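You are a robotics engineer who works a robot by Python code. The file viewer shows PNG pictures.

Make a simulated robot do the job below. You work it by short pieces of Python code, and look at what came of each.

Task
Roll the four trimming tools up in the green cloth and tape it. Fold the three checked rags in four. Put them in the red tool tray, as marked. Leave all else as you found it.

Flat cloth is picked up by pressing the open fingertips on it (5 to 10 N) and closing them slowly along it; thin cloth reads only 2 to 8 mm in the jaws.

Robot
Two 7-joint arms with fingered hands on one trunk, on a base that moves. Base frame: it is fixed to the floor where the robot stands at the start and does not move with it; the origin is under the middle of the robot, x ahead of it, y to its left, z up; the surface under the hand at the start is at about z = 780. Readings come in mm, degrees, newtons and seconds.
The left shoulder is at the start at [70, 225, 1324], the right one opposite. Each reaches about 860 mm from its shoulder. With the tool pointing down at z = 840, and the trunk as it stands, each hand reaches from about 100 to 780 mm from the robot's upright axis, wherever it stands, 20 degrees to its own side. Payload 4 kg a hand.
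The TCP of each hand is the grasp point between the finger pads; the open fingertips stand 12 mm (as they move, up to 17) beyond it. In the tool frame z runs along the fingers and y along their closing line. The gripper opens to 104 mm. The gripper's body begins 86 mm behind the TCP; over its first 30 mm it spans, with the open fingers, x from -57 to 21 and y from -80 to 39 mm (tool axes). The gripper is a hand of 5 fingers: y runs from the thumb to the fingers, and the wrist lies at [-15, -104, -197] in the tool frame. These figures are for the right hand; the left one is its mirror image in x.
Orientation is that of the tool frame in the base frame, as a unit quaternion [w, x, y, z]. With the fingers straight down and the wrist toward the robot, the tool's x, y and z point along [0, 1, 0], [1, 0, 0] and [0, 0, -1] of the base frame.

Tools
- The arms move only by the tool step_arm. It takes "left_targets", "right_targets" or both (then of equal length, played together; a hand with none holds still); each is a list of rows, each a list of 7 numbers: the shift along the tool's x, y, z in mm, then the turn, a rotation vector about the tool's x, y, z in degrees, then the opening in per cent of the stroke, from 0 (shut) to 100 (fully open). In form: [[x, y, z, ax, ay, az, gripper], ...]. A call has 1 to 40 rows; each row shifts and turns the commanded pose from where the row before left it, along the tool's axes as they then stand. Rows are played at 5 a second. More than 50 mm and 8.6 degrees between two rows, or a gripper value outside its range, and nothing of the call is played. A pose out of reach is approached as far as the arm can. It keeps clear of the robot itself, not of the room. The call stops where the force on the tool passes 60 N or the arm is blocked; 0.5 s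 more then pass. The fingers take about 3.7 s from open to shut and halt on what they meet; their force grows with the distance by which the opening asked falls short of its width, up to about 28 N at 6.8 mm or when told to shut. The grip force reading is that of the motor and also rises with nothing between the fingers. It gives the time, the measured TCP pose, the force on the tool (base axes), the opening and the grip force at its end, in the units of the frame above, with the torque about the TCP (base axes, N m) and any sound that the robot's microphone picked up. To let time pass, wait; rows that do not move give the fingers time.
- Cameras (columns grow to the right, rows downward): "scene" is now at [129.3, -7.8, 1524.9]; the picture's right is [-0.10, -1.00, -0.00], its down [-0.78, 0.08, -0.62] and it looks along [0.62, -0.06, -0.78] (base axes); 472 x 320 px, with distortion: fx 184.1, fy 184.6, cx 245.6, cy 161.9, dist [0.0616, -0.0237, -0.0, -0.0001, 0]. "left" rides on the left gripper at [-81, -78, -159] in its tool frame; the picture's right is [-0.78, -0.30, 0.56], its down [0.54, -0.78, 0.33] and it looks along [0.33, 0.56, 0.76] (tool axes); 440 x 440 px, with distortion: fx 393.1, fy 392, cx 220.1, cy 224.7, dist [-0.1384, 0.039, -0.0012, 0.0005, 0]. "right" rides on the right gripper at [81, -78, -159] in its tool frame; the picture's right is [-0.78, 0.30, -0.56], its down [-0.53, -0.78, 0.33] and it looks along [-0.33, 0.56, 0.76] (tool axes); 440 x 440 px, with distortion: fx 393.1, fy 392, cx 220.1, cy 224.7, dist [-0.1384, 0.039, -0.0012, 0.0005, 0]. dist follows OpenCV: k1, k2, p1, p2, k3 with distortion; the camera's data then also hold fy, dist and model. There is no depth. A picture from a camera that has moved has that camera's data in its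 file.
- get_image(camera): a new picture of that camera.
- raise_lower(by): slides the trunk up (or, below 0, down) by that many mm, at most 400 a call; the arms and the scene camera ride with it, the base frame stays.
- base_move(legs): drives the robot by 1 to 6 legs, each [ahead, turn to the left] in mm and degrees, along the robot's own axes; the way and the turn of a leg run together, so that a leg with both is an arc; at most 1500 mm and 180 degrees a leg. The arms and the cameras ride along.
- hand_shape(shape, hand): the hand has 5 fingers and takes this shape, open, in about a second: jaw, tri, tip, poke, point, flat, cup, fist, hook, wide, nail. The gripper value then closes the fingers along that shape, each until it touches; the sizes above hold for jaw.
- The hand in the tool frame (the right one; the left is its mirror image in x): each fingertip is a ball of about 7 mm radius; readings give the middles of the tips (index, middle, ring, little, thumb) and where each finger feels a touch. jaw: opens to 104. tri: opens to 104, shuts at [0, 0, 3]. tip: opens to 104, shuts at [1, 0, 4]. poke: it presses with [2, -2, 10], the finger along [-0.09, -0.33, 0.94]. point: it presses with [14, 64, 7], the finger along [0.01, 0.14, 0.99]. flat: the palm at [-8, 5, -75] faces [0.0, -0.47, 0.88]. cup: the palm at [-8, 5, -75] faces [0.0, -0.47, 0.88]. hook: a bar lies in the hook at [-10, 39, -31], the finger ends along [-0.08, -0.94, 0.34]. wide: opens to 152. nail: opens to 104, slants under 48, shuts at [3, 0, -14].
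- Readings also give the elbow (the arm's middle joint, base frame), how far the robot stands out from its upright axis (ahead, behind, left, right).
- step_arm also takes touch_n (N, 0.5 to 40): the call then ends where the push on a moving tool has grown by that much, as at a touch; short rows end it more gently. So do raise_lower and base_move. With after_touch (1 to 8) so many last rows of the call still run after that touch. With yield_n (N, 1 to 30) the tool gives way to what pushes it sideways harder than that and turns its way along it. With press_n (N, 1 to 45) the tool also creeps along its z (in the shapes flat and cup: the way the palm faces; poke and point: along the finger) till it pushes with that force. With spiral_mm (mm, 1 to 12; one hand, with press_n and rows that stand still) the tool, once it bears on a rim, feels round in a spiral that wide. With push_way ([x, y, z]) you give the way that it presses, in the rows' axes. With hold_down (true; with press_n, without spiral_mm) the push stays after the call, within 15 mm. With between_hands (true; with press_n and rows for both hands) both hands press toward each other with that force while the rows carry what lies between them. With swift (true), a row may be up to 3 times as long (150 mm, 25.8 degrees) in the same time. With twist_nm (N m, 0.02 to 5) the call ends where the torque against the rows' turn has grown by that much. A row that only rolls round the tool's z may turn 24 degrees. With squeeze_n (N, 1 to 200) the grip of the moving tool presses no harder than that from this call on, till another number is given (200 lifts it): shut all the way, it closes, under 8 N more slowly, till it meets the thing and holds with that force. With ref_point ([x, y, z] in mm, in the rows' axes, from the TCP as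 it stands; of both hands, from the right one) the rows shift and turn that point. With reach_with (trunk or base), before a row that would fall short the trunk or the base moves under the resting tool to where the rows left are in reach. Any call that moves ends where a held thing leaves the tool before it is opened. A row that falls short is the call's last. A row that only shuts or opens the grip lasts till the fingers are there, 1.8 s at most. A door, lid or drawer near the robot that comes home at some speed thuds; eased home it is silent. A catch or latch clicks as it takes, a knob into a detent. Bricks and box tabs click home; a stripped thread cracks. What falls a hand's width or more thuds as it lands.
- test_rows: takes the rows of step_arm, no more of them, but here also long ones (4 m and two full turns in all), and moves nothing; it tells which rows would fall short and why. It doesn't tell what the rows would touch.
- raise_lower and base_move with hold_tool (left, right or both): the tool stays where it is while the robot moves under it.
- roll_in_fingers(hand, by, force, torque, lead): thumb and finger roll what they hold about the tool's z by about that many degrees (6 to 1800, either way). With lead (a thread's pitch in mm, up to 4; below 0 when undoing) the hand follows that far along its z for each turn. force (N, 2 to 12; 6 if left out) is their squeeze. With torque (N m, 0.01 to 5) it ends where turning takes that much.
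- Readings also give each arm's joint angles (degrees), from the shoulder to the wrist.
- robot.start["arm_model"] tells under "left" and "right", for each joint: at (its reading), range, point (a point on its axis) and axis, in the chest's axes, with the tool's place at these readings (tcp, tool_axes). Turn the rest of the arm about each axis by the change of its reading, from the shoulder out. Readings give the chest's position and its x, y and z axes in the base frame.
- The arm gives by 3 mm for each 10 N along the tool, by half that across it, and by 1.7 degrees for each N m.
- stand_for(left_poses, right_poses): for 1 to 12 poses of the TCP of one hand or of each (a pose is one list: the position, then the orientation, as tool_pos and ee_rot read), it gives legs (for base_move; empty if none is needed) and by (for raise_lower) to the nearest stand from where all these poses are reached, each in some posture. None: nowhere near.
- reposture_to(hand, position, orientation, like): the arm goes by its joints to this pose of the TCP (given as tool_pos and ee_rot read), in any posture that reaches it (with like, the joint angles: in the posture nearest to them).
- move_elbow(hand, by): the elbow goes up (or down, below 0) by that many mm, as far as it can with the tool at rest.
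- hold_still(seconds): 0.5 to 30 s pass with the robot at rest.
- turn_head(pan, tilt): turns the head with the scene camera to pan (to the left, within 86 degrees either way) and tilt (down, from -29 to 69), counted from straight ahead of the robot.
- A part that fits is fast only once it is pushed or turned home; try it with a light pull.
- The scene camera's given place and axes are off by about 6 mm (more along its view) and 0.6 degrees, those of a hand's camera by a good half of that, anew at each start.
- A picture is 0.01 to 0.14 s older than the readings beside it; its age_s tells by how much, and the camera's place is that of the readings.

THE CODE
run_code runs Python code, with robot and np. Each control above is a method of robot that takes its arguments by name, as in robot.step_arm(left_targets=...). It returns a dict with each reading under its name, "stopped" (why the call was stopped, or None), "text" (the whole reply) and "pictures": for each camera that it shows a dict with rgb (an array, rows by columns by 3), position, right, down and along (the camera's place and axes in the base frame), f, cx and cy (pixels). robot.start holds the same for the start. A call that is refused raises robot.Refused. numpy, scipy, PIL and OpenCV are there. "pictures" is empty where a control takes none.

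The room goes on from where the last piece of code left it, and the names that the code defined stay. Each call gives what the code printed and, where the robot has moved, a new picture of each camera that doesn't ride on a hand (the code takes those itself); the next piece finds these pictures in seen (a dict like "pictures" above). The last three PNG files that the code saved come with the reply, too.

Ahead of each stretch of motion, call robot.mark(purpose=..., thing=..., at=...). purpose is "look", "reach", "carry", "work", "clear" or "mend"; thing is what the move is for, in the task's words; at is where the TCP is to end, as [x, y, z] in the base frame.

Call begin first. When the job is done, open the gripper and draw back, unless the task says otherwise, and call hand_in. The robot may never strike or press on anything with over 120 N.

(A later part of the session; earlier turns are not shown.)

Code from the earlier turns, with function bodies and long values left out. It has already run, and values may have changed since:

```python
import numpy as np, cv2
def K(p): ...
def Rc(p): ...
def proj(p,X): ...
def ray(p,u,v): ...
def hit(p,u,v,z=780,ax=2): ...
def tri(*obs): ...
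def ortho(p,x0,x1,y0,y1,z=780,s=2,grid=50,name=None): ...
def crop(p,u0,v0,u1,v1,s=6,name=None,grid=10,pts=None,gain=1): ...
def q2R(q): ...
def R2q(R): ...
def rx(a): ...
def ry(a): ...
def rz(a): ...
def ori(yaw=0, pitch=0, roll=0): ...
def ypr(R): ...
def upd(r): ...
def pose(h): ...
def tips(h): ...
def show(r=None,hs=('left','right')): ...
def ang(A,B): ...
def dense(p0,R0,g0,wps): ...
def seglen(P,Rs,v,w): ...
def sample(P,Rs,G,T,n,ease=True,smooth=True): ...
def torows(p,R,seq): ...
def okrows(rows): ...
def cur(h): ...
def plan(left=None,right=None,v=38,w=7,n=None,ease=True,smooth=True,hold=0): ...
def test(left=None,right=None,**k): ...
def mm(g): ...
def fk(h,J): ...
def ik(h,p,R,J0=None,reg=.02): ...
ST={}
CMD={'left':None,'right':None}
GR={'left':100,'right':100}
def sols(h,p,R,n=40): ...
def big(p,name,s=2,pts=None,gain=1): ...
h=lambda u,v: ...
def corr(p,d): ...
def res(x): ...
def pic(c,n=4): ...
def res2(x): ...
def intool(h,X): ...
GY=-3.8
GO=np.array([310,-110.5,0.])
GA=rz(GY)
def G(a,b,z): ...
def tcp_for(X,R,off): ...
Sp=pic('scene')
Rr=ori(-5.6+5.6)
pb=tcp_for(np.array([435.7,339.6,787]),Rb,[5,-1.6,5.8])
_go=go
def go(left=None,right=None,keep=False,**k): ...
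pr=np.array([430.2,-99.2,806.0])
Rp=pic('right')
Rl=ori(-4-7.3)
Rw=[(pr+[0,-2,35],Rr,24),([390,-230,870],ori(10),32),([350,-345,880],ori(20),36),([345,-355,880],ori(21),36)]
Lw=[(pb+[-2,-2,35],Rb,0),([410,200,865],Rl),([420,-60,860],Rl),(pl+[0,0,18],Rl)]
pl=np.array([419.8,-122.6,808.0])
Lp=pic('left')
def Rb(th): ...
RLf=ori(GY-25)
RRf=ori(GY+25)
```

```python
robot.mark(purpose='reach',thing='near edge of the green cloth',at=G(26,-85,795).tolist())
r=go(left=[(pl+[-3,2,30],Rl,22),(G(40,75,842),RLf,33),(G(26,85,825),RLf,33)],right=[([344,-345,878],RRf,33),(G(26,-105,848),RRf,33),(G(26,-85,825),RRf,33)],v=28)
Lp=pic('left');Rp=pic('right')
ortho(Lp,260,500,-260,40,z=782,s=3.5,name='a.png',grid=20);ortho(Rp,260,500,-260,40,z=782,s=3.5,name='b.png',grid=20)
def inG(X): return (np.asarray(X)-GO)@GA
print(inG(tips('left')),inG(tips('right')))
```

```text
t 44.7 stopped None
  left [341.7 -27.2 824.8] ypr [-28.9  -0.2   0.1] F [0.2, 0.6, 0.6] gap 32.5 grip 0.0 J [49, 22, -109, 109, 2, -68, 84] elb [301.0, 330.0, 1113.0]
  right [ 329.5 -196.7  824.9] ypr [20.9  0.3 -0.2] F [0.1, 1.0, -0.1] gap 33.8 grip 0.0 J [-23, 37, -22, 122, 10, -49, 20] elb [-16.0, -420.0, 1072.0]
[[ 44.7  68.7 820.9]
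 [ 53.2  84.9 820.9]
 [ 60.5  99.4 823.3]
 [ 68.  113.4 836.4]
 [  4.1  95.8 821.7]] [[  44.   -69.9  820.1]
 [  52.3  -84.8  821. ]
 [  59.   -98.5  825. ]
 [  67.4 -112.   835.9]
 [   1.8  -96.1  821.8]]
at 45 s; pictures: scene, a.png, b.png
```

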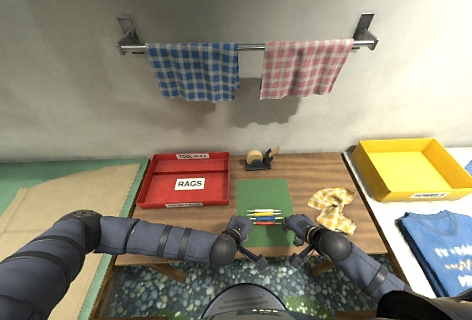

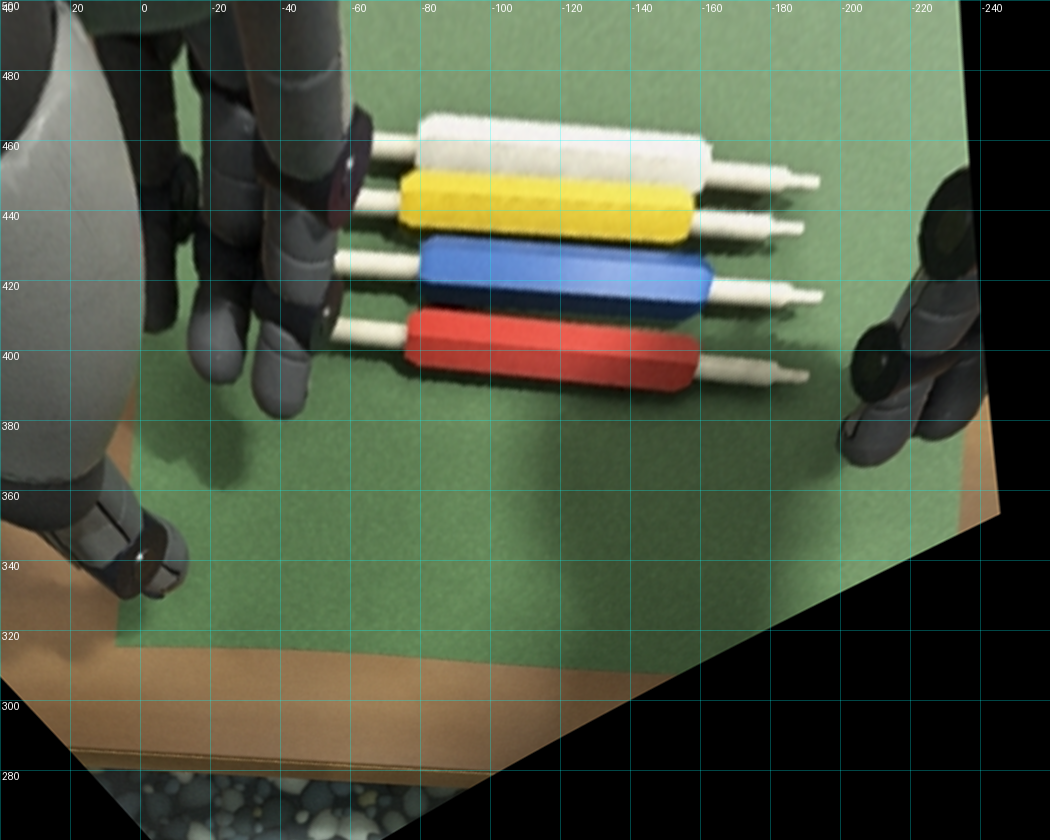

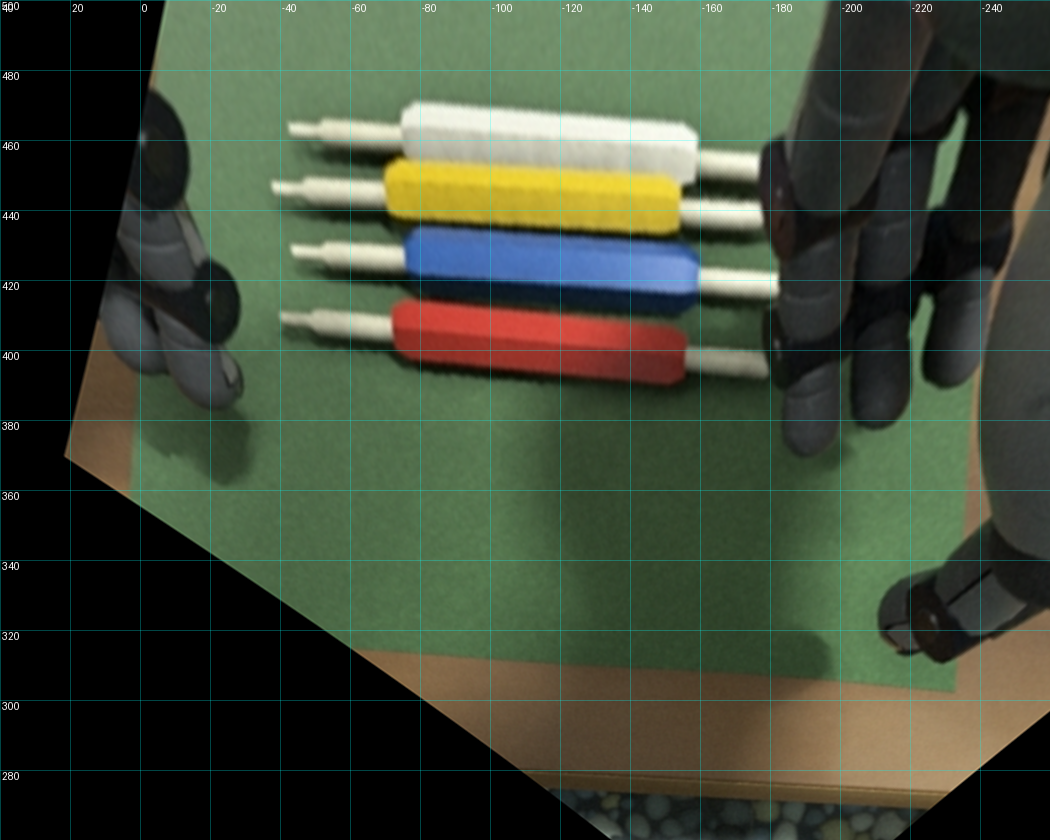

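```python
r=go(left=[(G(27.5,85,795),RLf,33)],right=[(G(29,-85,795),RRf,33)],v=12)
def pinch(hs,g0,shift=0,press=7,n=10,sq=15,hold=3,pre=3,way=None):
    sh=shift if isinstance(shift,dict) else {h:shift for h in hs}
    rows={h:[[0,0,0,0,0,0,g0]]*pre+[[0,sh[h]/n,0,0,0,0,g0*(1-(i+1)/n)] for i in range(n)]+[[0,0,0,0,0,0,0]]*hold for h in hs}
    kw={'push_way':way} if way is not None else {}
    r=upd(robot.step_arm(**{h+'_targets':x for h,x in rows.items()},press_n=press,squeeze_n=sq,**kw))
    for h in hs: GR[h]=0;CMD[h]=None
    show(r,hs); return r
robot.mark(purpose='work',thing='green cloth: pinch the near edge',at=G(40,-80,792).tolist())
r=pinch(('left','right'),33,shift=13)
print(r['text'][-400:]);print(inG(tips('left')),inG(tips('right')))
Lp=pic('left');Rp=pic('right');big(Lp,'a.png');big(Rp,'b.png')
```

```text
t 45.8 stopped None
  left [342.3 -27.  794.8] ypr [-28.4   0.2   0.1] F [-0.4, 0.9, -0.5] gap 32.5 grip 0.1 J [47, 21, -110, 104, 0, -65, 86] elb [295.0, 323.0, 1103.0]
  right [ 333.8 -197.4  794.4] ypr [21.3 -0.4  0. ] F [-0.2, -1.1, -0.1] gap 33.8 grip 0.1 J [-22, 36, -24, 115, 10, -43, 18] elb [-13.0, -413.0, 1066.0]
t 49.5 stopped None
  left [352.7 -34.1 792.5] ypr [-28.4   0.2  -0.1] F [-2.2, 2.3, 5.8] gap 0.0 grip 14.9 J [47, 19, -109, 101, 2, -63, 85] elb [297.0, 316.0, 1103.0]
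  right [ 345.  -191.2  790.7] ypr [21.5 -0.8  0.1] F [-2.4, 1.1, 8.4] gap 6.3 grip 14.4 J [-19, 35, -25, 113, 10, -44, 18] elb [-3.0, -407.0, 1058.0]
   * left_mean force: [-2.49, 2.22, 8.69]
   * right_mean force: [-2.38, 0.45, 8.18]
58.0]
left joints allow a turn about the tool's z of: [170.0, -90.0]
right joints allow a turn about the tool's z of: [60.0, -260.0]
trunk travel left (down, up): [-819.0, 121.0]
robot x, y, heading: [-2.6, 0.3, 0.1]
stands out: [400.0, 270.0, 380.0, 480.0]
chest position: [-1.9, 0.6, 1324.8]
chest axes: [[1.0, 0.0, 0.0016], [0.0, 1.0, -0.0005], [-0.0016, 0.0005, 1.0]]
head pan, tilt: [-5.5, 51.4]
[[ 35.5  72.3 789.4]
 [ 42.7  89.1 789.7]
 [ 49.  103.3 792.4]
 [ 56.5 116.6 804.9]
 [ 32.9  81.7 788.5]] [[  43.   -71.1  788.8]
 [  49.9  -85.5  788.7]
 [  55.4 -100.8  791.1]
 [  63.1 -114.3  803. ]
 [  38.4  -79.   791.2]]
at 51 s; pictures: scene, a.png, b.png
```

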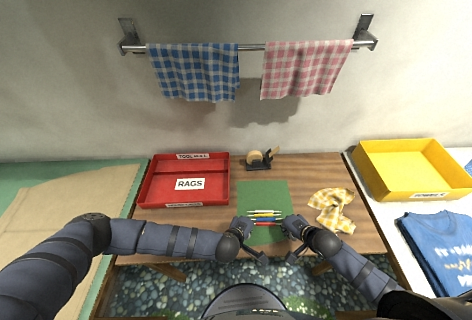

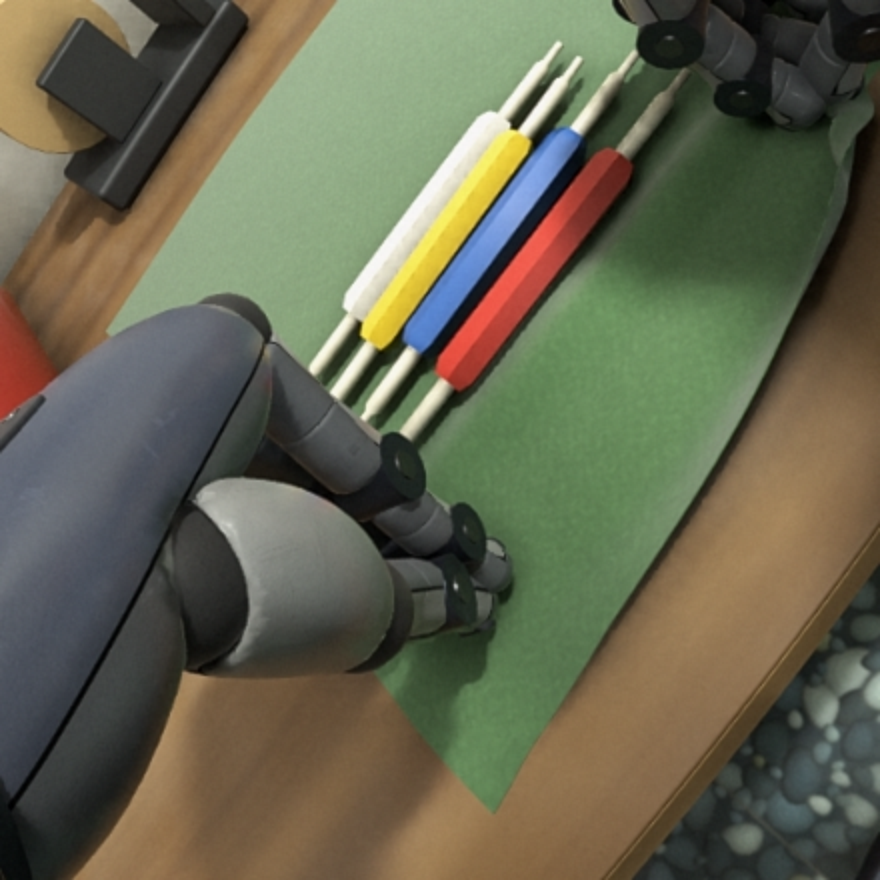

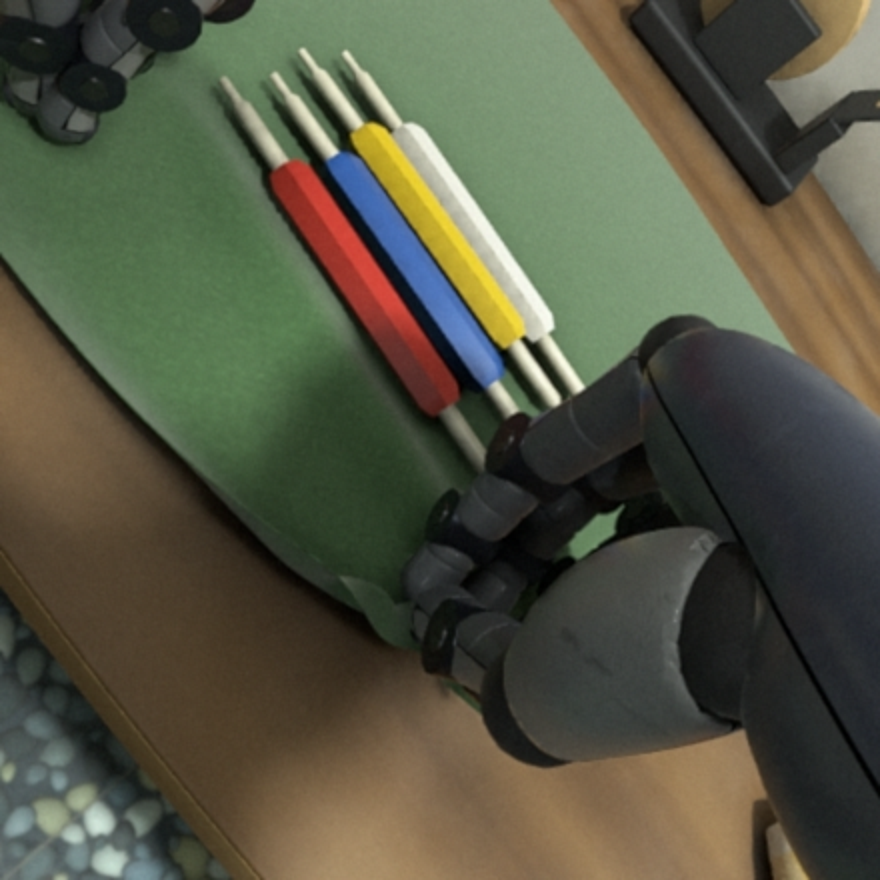

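```python
crop(Rp,130,240,300,400,s=6,name='a.png',grid=0,gain=1.8);crop(Lp,300,0,440,160,s=6,name='b.png',grid=0,gain=1.8)
ortho(Lp,260,420,-260,40,z=782,s=3.5,name='c.png',grid=20)
print(ST['left_fingertips'],ST['right_fingertips'],r['text'])
```

```text
[[-7.0, 1.0, 3.1], [11.3, 0.5, 2.8], [26.8, 0.3, 0.0], [42.0, 1.6, -12.5], [0.5, -5.3, 4.0]] [[5.2, 5.5, 2.0], [-10.7, 5.6, 2.1], [-26.9, 4.0, -0.4], [-42.4, 5.4, -12.3], [0.1, -2.0, -0.5]] time: 49.5
left_tool_pos: [352.7, -34.1, 792.5]
left_ee_rot: [-0.001, 0.859, 0.512, -0.002]
left_force: [-2.2, 2.3, 5.8]
left_mean force: [-2.49, 2.22, 8.69]
left_wrist_torque: [-0.42, 0.16, -0.08]
left_finger_gap: 0.0
left_grip_force: 14.9
left_shape: jaw
left_fingertips: [[-7.0, 1.0, 3.1], [11.3, 0.5, 2.8], [26.8, 0.3, 0.0], [42.0, 1.6, -12.5], [0.5, -5.3, 4.0]]
left_joint angles: [46.8, 19.3, -109.2, 101.3, 1.5, -63.0, 85.2]
left_elbow: [297.0, 316.0, 1103.0]
right_tool_pos: [345.0, -191.2, 790.7]
right_ee_rot: [0.003, 0.563, 0.827, 0.006]
right_force: [-2.4, 1.1, 8.4]
right_mean force: [-2.38, 0.45, 8.18]
right_wrist_torque: [-0.02, 0.18, 0.0]
right_finger_gap: 6.3
right_grip_force: 14.4
right_shape: jaw
right_fingertips: [[5.2, 5.5, 2.0], [-10.7, 5.6, 2.1], [-26.9, 4.0, -0.4], [-42.4, 5.4, -12.3], [0.1, -2.0, -0.5]]
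right_joint angles: [-19.0, 34.8, -25.1, 113.3, 10.3, -43.5, 17.5]
right_elbow: [-3.0, -407.0, 1058.0]
left joints allow a turn about the tool's z of: [170.0, -90.0]
right joints allow a turn about the tool's z of: [60.0, -260.0]
trunk travel left (down, up): [-819.0, 121.0]
robot x, y, heading: [-2.6, 0.3, 0.1]
stands out: [400.0, 270.0, 380.0, 480.0]
chest position: [-1.9, 0.6, 1324.8]
chest axes: [[1.0, 0.0, 0.0016], [0.0, 1.0, -0.0005], [-0.0016, 0.0005, 1.0]]
head pan, tilt: [-5.5, 51.4]
at 51 s; pictures: a.png, b.png, c.png
```

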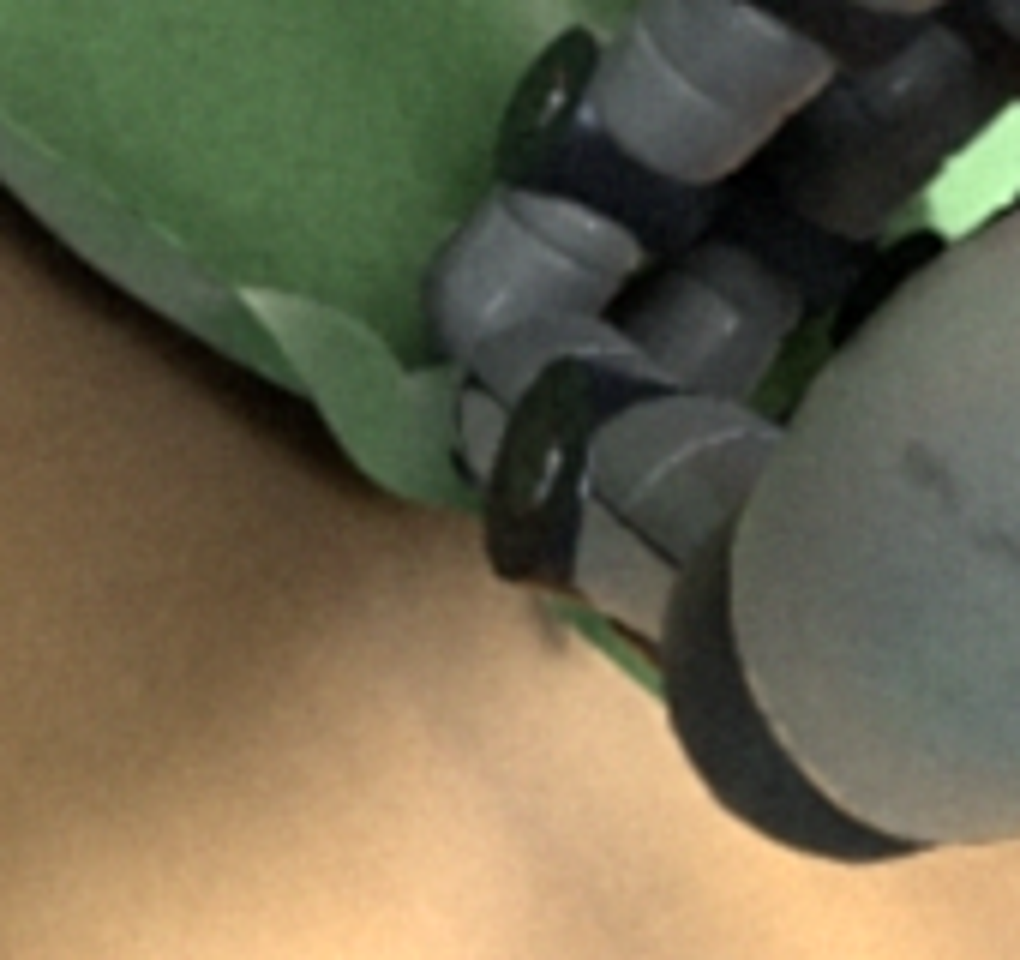

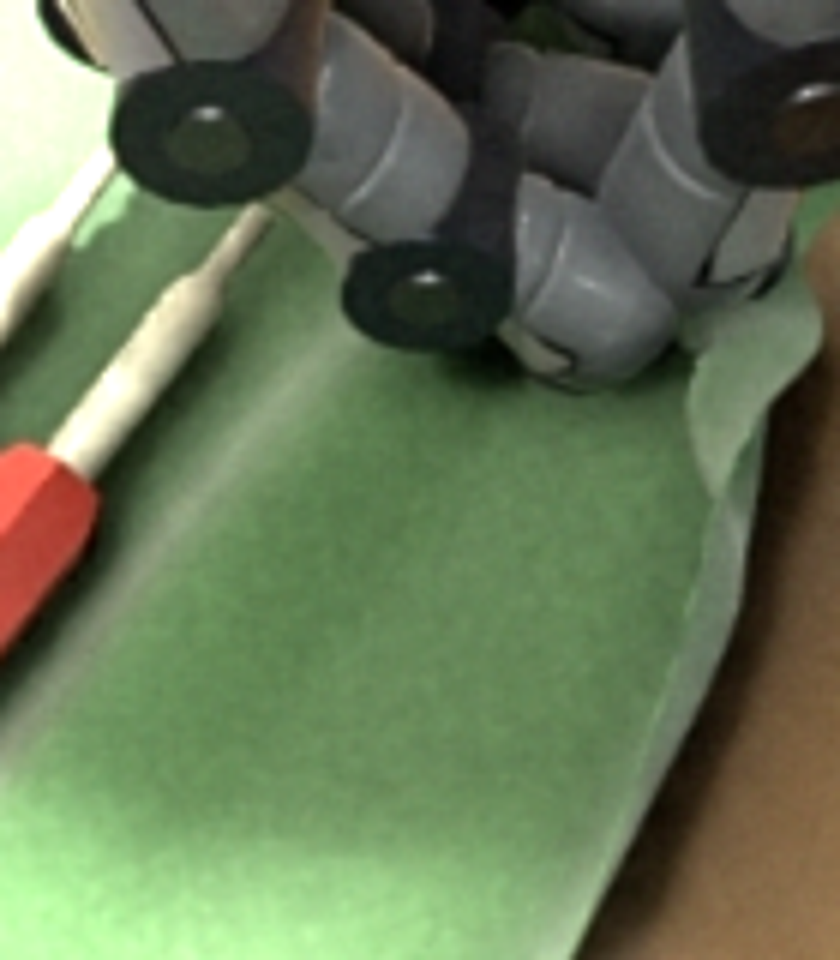

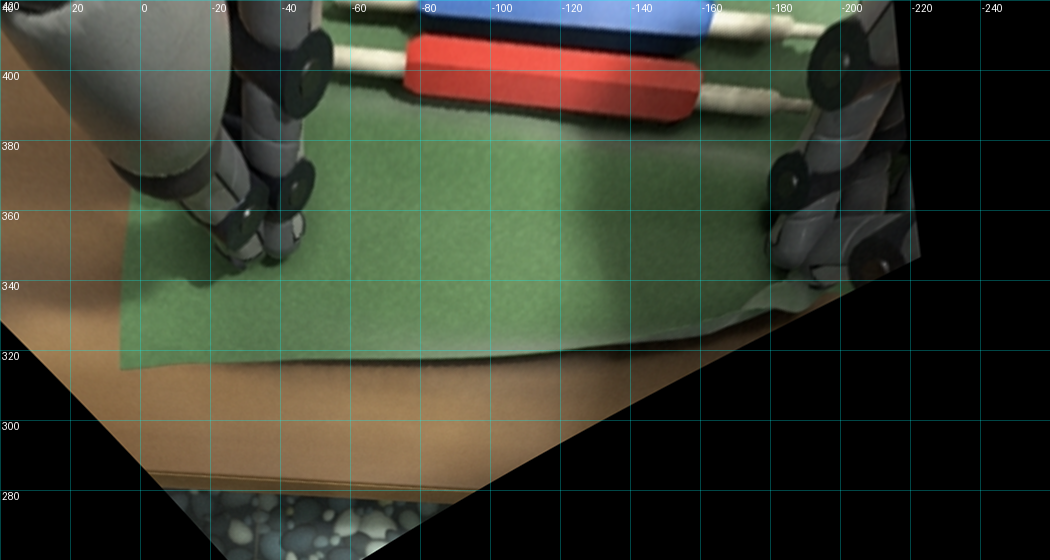

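```python
robot.mark(purpose='mend',thing='green cloth: left pinch missed',at=G(40,80,792).tolist())
RLf2=ori(GY-25,-2)
r=go(left=[(G(40,80,802),RLf2,8),(G(31,85,802),RLf2,33)],n=5,hold=2)
r=go(left=[(G(31,85,794.5),RLf2,33)],n=2)
print(inG(tips('left')))
r=pinch(('left',),33,shift=12,press=8)
print(inG(tips('left')),ST['left_fingertips'])
Lp=pic('left');Rp=pic('right');big(Lp,'a.png');big(Rp,'b.png')
```

```text
t 52.4 stopped None
  left [347.7 -26.6 800. ] ypr [-28.9  -2.2   0.2] F [0.2, 0.6, 1.2] gap 31.0 grip 0.2 J [46, 22, -109, 104, -3, -64, 86] elb [291.0, 329.0, 1102.0]
   * left_mean force: [0.26, 0.66, 1.13]
   * right_mean force: [-2.25, 1.42, 8.34]
t 53.0 stopped None
  left [346.5 -28.5 794. ] ypr [-28.9  -2.2   0.2] F [-1.5, 0.3, 0.5] gap 31.2 grip 0.1 J [45, 21, -109, 103, -4, -64, 86] elb [289.0, 326.0, 1098.0]
[[ 50.4  68.1 790.6]
 [ 57.8  83.2 790.8]
 [ 65.1  98.3 794.8]
 [ 72.2 111.7 806.1]
 [  9.2  94.5 790.4]]
t 56.7 stopped None
  left [357.1 -34.9 790.2] ypr [-28.9  -2.2  -0.1] F [-1.3, 0.5, 10.5] gap 4.9 grip 15.4 J [45, 20, -108, 101, -2, -62, 86] elb [290.0, 320.0, 1098.0]
   * left_mean force: [-1.07, 0.73, 9.31]
   * right_mean force: [-1.53, 1.44, 7.77]
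[[ 45.3  70.6 788.2]
 [ 52.1  86.  788. ]
 [ 58.2 101.1 790. ]
 [ 65.3 114.3 802.1]
 [ 40.3  79.9 789.8]] [[-5.8, 6.3, 2.3], [11.0, 5.9, 2.4], [27.3, 5.1, 0.3], [42.3, 6.4, -11.7], [0.5, -2.1, 0.3]]
at 57 s; pictures: scene, a.png, b.png
```

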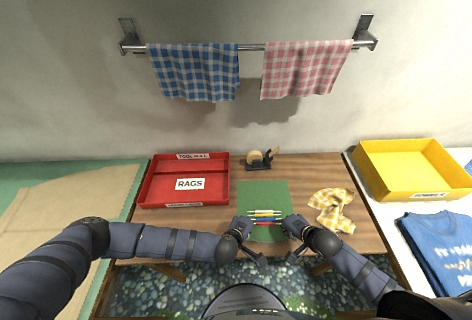

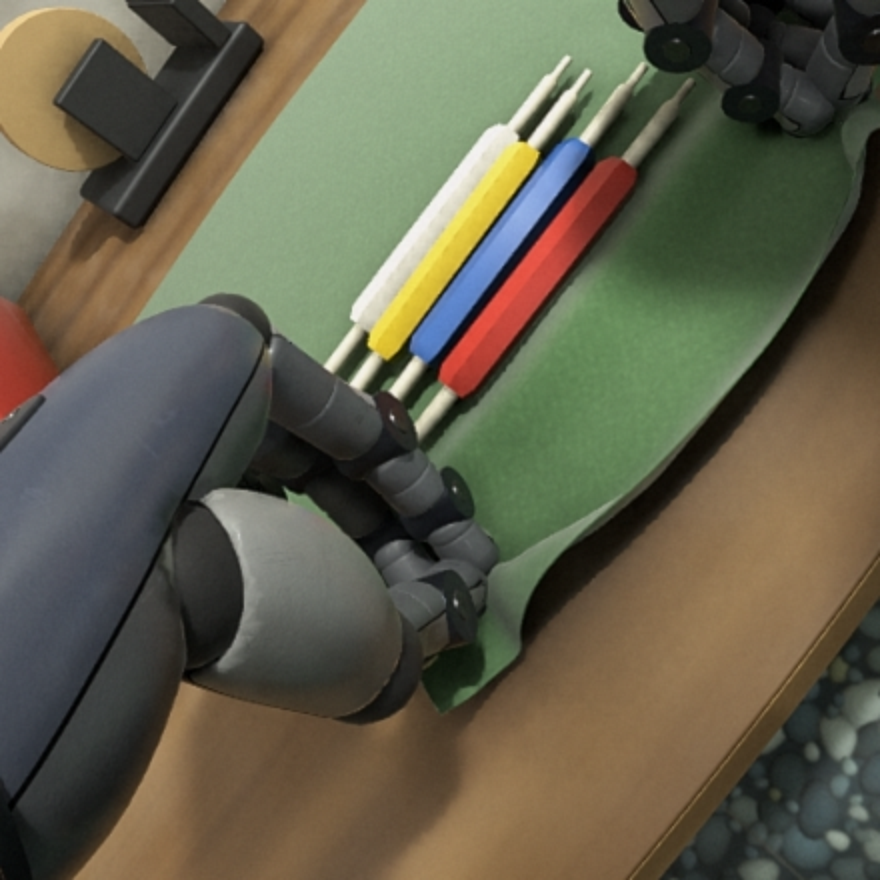

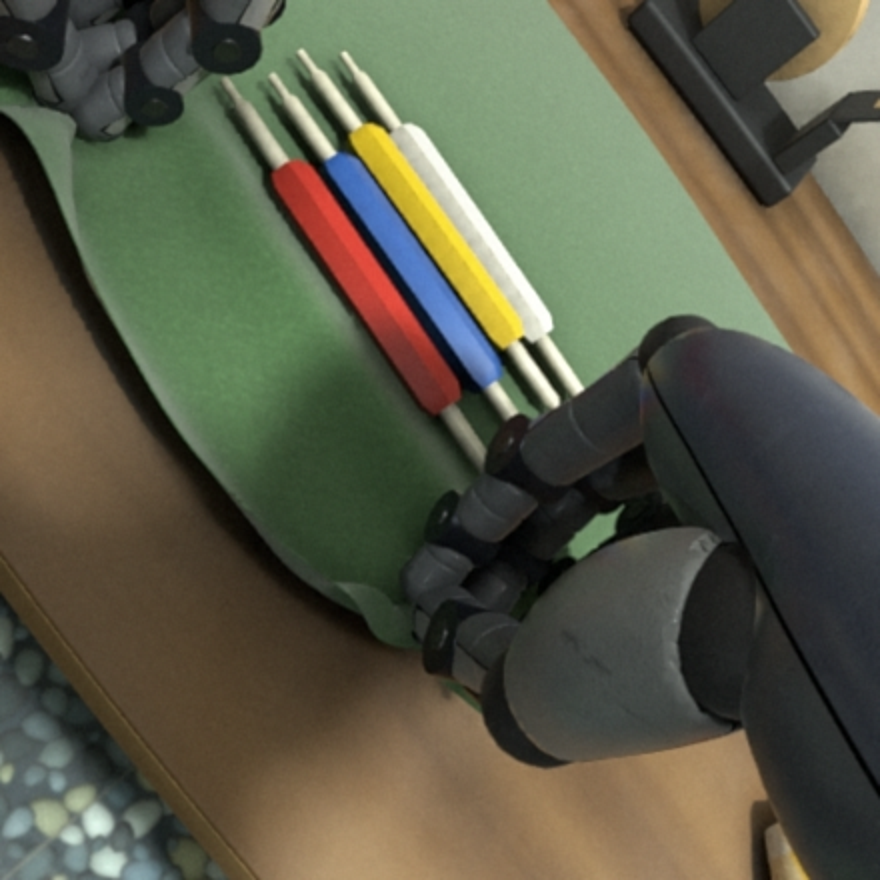

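```python
robot.mark(purpose='work',thing='green cloth: turn the near edge over the tools',at=G(150,-82,818).tolist())
wl=[(G(47,80,808),Rb(6)@RLf,0),(G(62,82,828),Rb(20)@RLf,0)]
wr=[(G(46,-80,808),Rb(6)@RRf,0),(G(62,-82,828),Rb(20)@RRf,0)]
r=go(left=wl,right=wr,v=10,w=4)
Lp=pic('left');Rp=pic('right');big(Lp,'a.png');big(Rp,'b.png')
def sc(name='c.png',box=(200,150,330,270),s=8): 
    global Sp
    Sp=pic('scene'); crop(Sp,*box,s=s,name=name,grid=0)
sc()
```

```text
t 58.1 stopped stopped in row 4 (left hand): the held thing left the tool; the commanded pose is now the measured one
  left [365.1 -32.5 807.7] ypr [-29.    8.   -3.2] F [-0.4, 0.5, 0.0] gap 0.0 grip 10.8 J [51, 20, -106, 101, 18, -60, 78] elb [313.0, 320.0, 1122.0]
  right [ 352.7 -195.3  807.8] ypr [21.3  8.1  3.4] F [0.0, 0.7, 0.5] gap 4.9 grip 14.7 J [-12, 37, -26, 115, 22, -57, 17] elb [34.0, -417.0, 1058.0]
   * stopped in row 4 (left hand): the held thing left the tool; the commanded pose is now the measured one
at 58 s; pictures: scene, a.png, b.png, c.png
```

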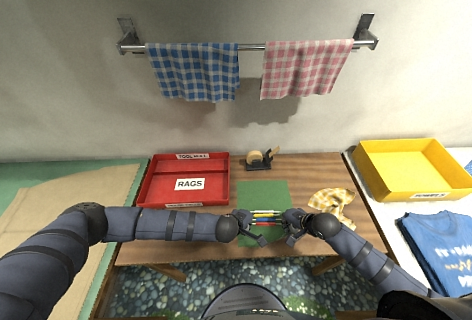

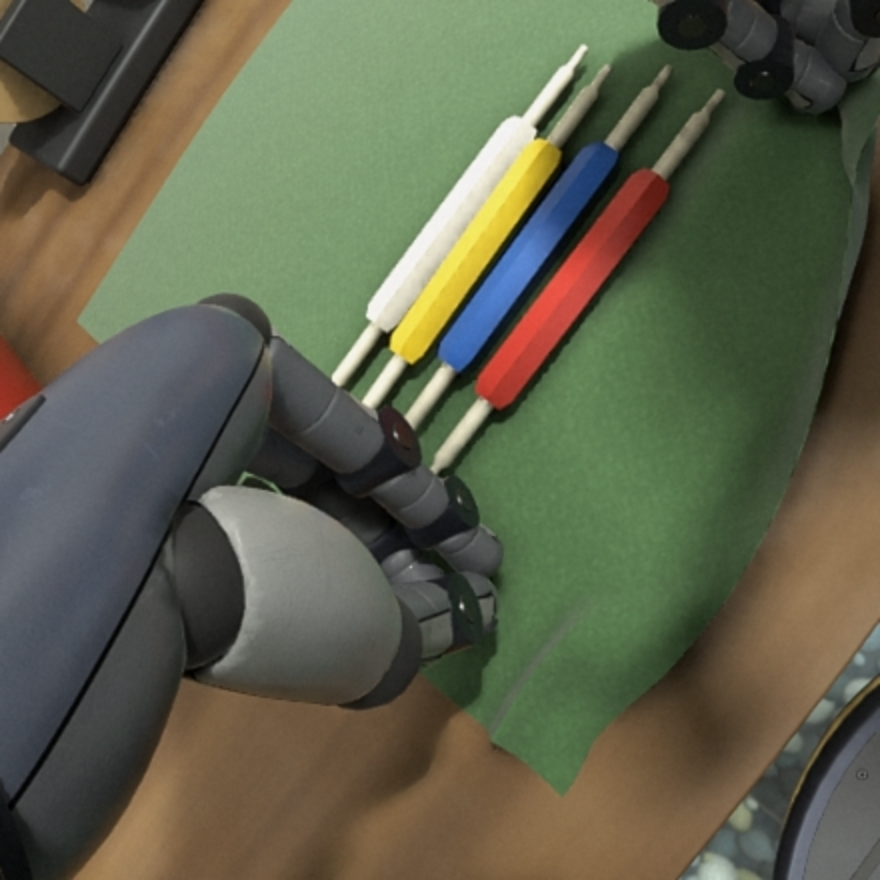

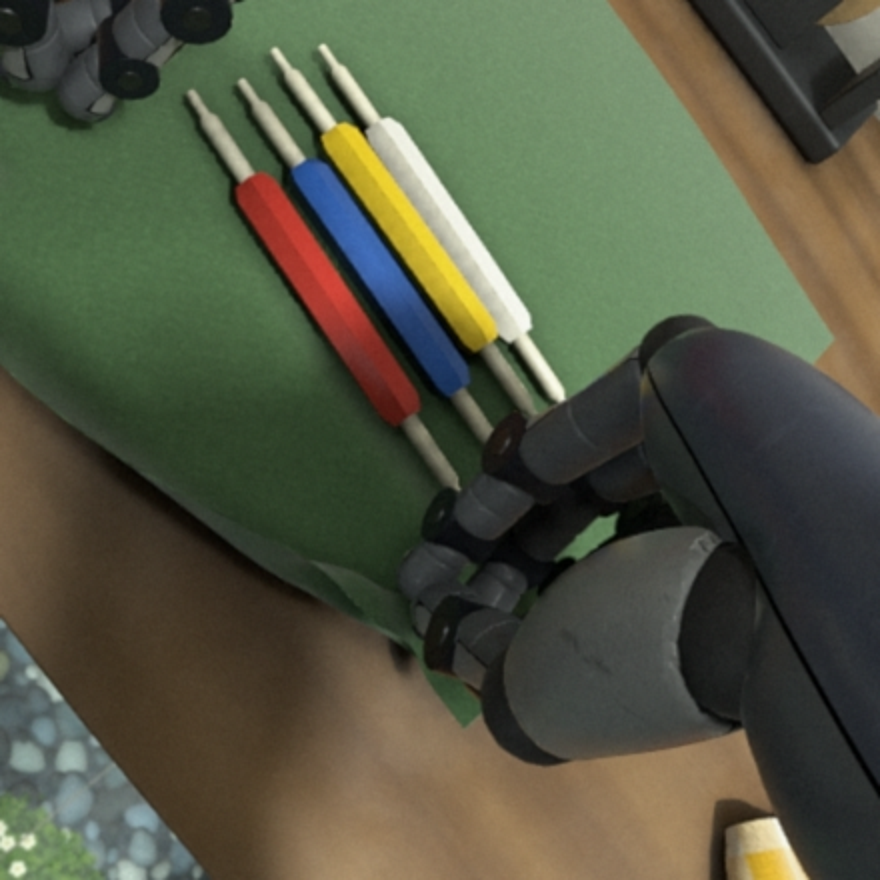

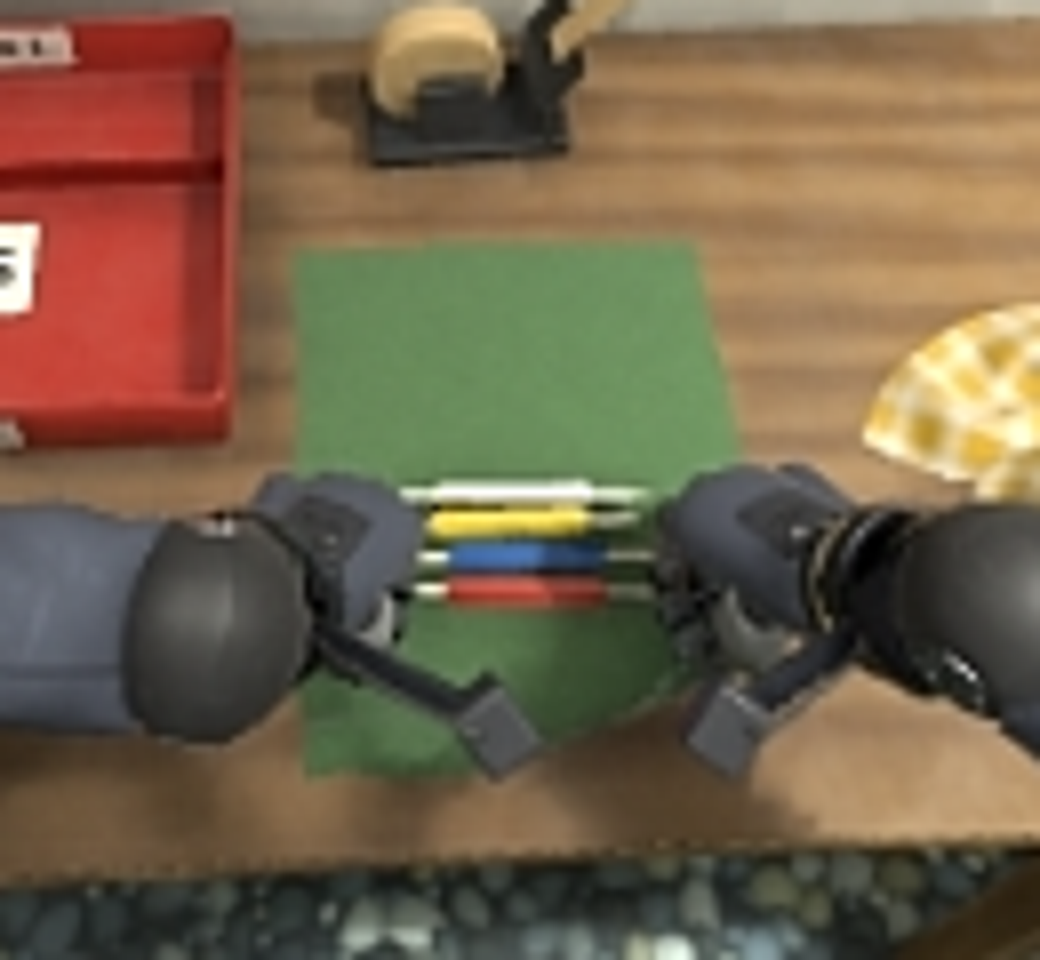

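```python
print(r['text'])
Rp=pic('right',8);Lp=pic('left',8)
crop(Rp,130,240,300,400,s=6,name='a.png',grid=0,gain=2);crop(Lp,320,0,440,130,s=8,name='b.png',grid=0,gain=2)
ortho(Lp,260,460,-260,40,z=782,s=3.5,name='c.png',grid=20)
```

```text
time: 58.1
left_tool_pos: [365.1, -32.5, 807.7]
left_ee_rot: [-0.046, 0.858, 0.508, -0.059]
left_force: [-0.4, 0.5, 0.0]
left_wrist_torque: [-0.14, 0.04, 0.03]
left_finger_gap: 0.0
left_grip_force: 10.8
left_shape: jaw
left_fingertips: [[-6.4, 6.2, 4.5], [10.9, 3.7, 4.1], [26.2, 0.4, -0.2], [43.7, 2.3, -12.1], [0.5, -4.5, 2.9]]
left_joint angles: [51.2, 20.0, -105.8, 101.0, 17.5, -60.1, 77.5]
left_elbow: [313.0, 320.0, 1122.0]
right_tool_pos: [352.7, -195.3, 807.8]
right_ee_rot: [-0.064, 0.564, 0.822, -0.042]
right_force: [0.0, 0.7, 0.5]
right_wrist_torque: [-0.16, 0.17, -0.21]
right_finger_gap: 4.9
right_grip_force: 14.7
right_shape: jaw
right_fingertips: [[6.0, 6.1, 3.4], [-10.7, 5.6, 2.1], [-26.9, 4.0, -0.4], [-42.4, 5.4, -12.3], [0.7, -0.4, -1.2]]
right_joint angles: [-11.5, 37.1, -26.4, 114.6, 21.5, -56.9, 16.7]
right_elbow: [34.0, -417.0, 1058.0]
left joints allow a turn about the tool's z of: [50.0, -130.0]
right joints allow a turn about the tool's z of: [90.0, -220.0]
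trunk travel left (down, up): [-820.0, 120.0]
robot x, y, heading: [-2.6, 0.3, 0.1]
stands out: [430.0, 270.0, 380.0, 500.0]
chest position: [0.6, -0.1, 1324.9]
chest axes: [[1.0, 0.0, -0.0005], [0.0, 1.0, 0.0], [0.0005, 0.0, 1.0]]
head pan, tilt: [-5.5, 51.4]
stopped in row 4 (left hand): the held thing left the tool; the commanded pose is now the measured one
at 58 s; pictures: a.png, b.png, c.png
```

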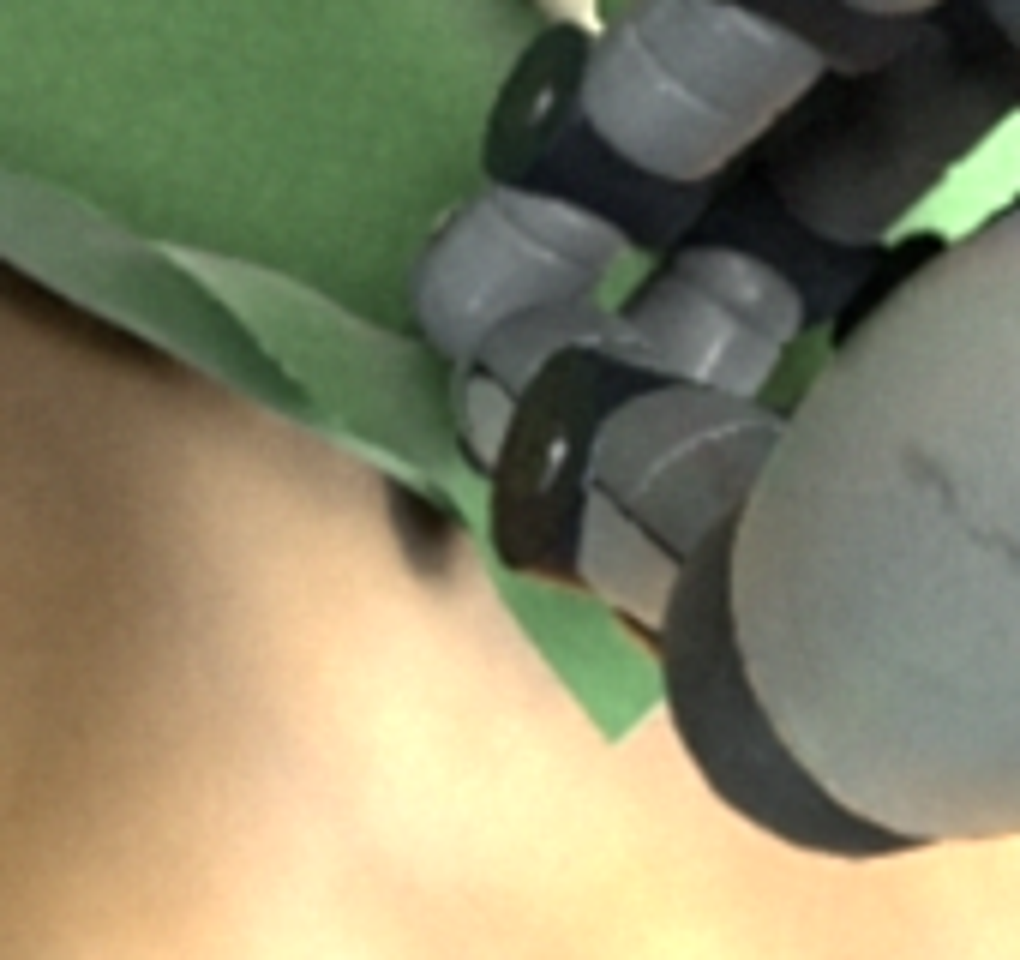

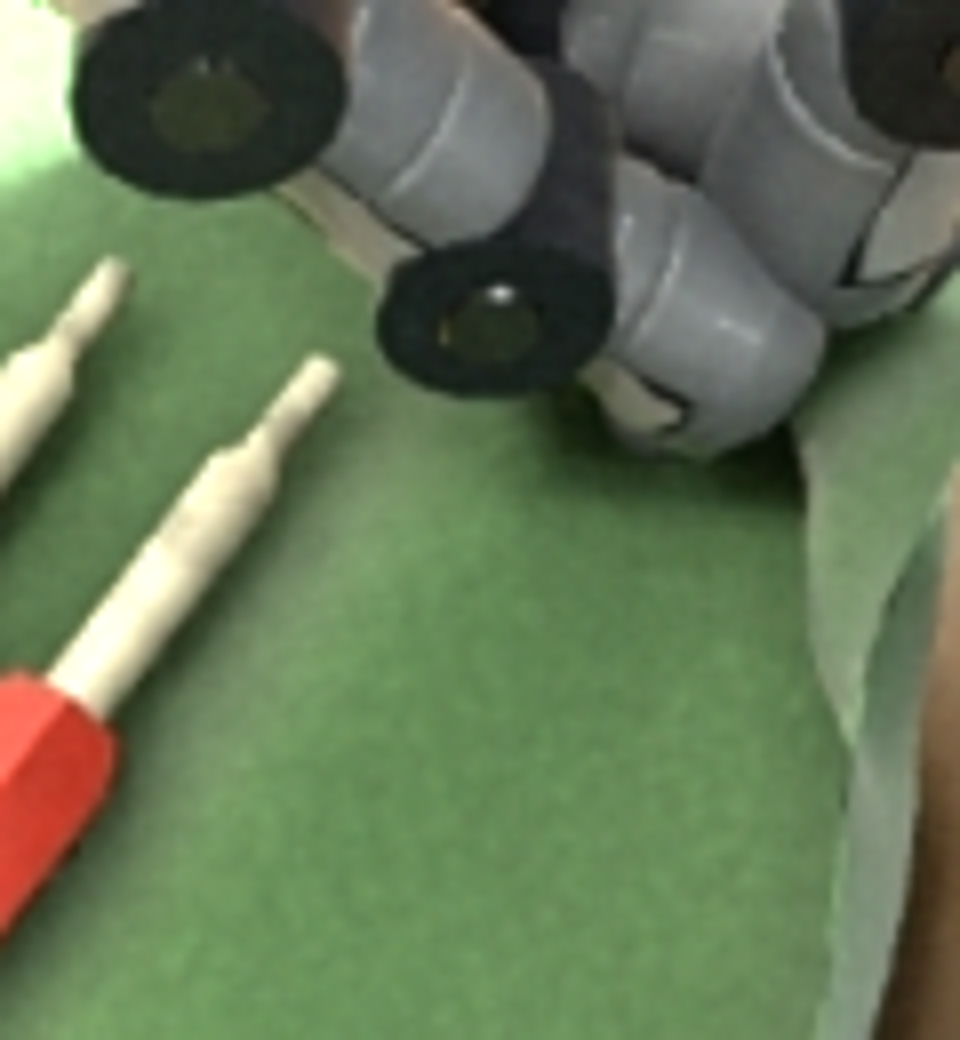

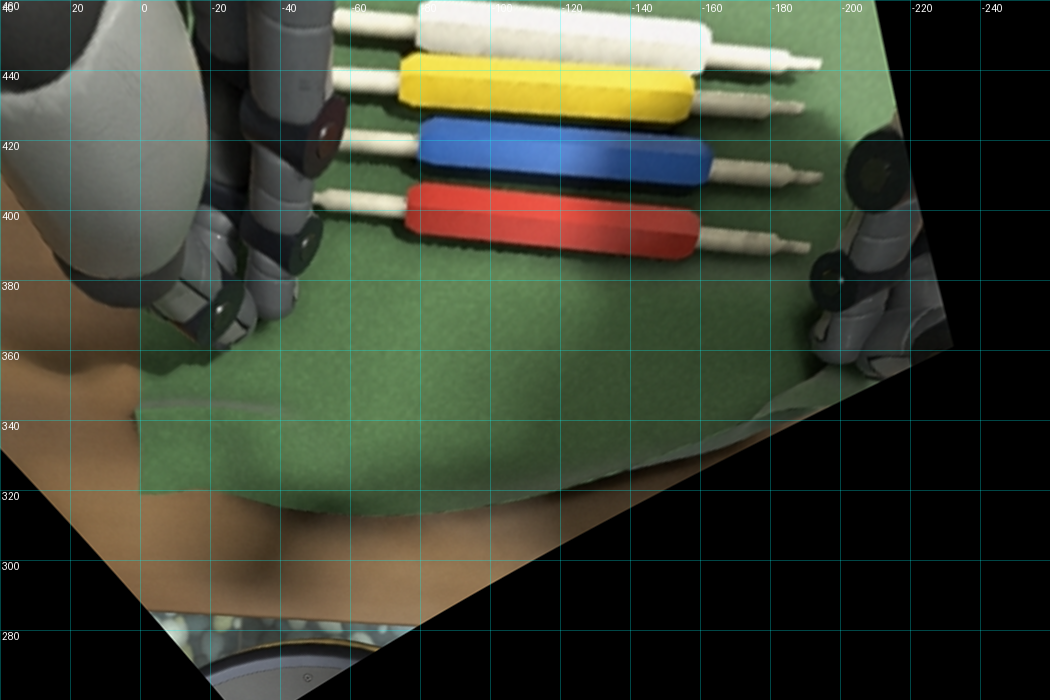

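```python
robot.mark(purpose='mend',thing='green cloth: left pinch slipped',at=G(45,80,792).tolist())
r=go(left=[(G(44,82,809),ori(GY-25,2),22),(G(36,84,804),RLf2,38)],n=5,hold=2)
r=go(left=[(G(36,84,794.5),RLf2,38)],n=2)
print(inG(tips('left')))
r=pinch(('left',),38,shift=10,press=8,sq=200,n=12)
print(inG(tips('left')),ST['left_fingertips'])
Lp=pic('left');Rp=pic('right');big(Lp,'a.png');crop(Rp,0,0,140,130,s=7,name='b.png',grid=0,gain=2)
```

```text
t 59.8 stopped None
  left [350.9 -29.4 804.6] ypr [-28.8  -1.9  -0.1] F [-0.5, 0.6, 0.0] gap 38.8 grip 0.1 J [45, 22, -108, 105, -2, -64, 84] elb [289.0, 330.0, 1100.0]
   * left_mean force: [-0.37, 0.68, 0.27]
   * right_mean force: [-0.27, 0.6, 0.85]
t 60.6 stopped None
  left [351.9 -28.5 794.1] ypr [-28.8  -1.9  -0.1] F [0.4, -0.5, -0.8] gap 38.8 grip 0.0 J [44, 22, -108, 103, -3, -63, 85] elb [285.0, 329.0, 1097.0]
[[ 57.5  67.1 790.5]
 [ 65.3  82.9 791.2]
 [ 72.   97.2 795.7]
 [ 80.5 111.7 807.3]
 [ 11.1  96.6 789.5]]
t 65.1 stopped None
  left [359.  -35.2 791.5] ypr [-28.9  -2.3  -0.2] F [-2.2, 1.2, 8.9] gap 3.6 grip 28.3 J [44, 21, -107, 101, -3, -61, 84] elb [286.0, 323.0, 1095.0]
   * left_mean force: [-0.96, 1.5, 6.75]
   * right_mean force: [0.39, -0.13, 0.69]
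[[ 49.1  70.8 788.6]
 [ 61.2  86.  788.6]
 [ 60.  101.6 791.2]
 [ 68.  114.6 803.2]
 [ 54.4  77.3 798.2]] [[-4.7, 7.8, 3.2], [14.3, 12.3, 3.4], [27.9, 4.7, 0.4], [43.0, 6.9, -11.6], [3.5, 10.2, -6.3]]
at 66 s; pictures: scene, a.png, b.png
```

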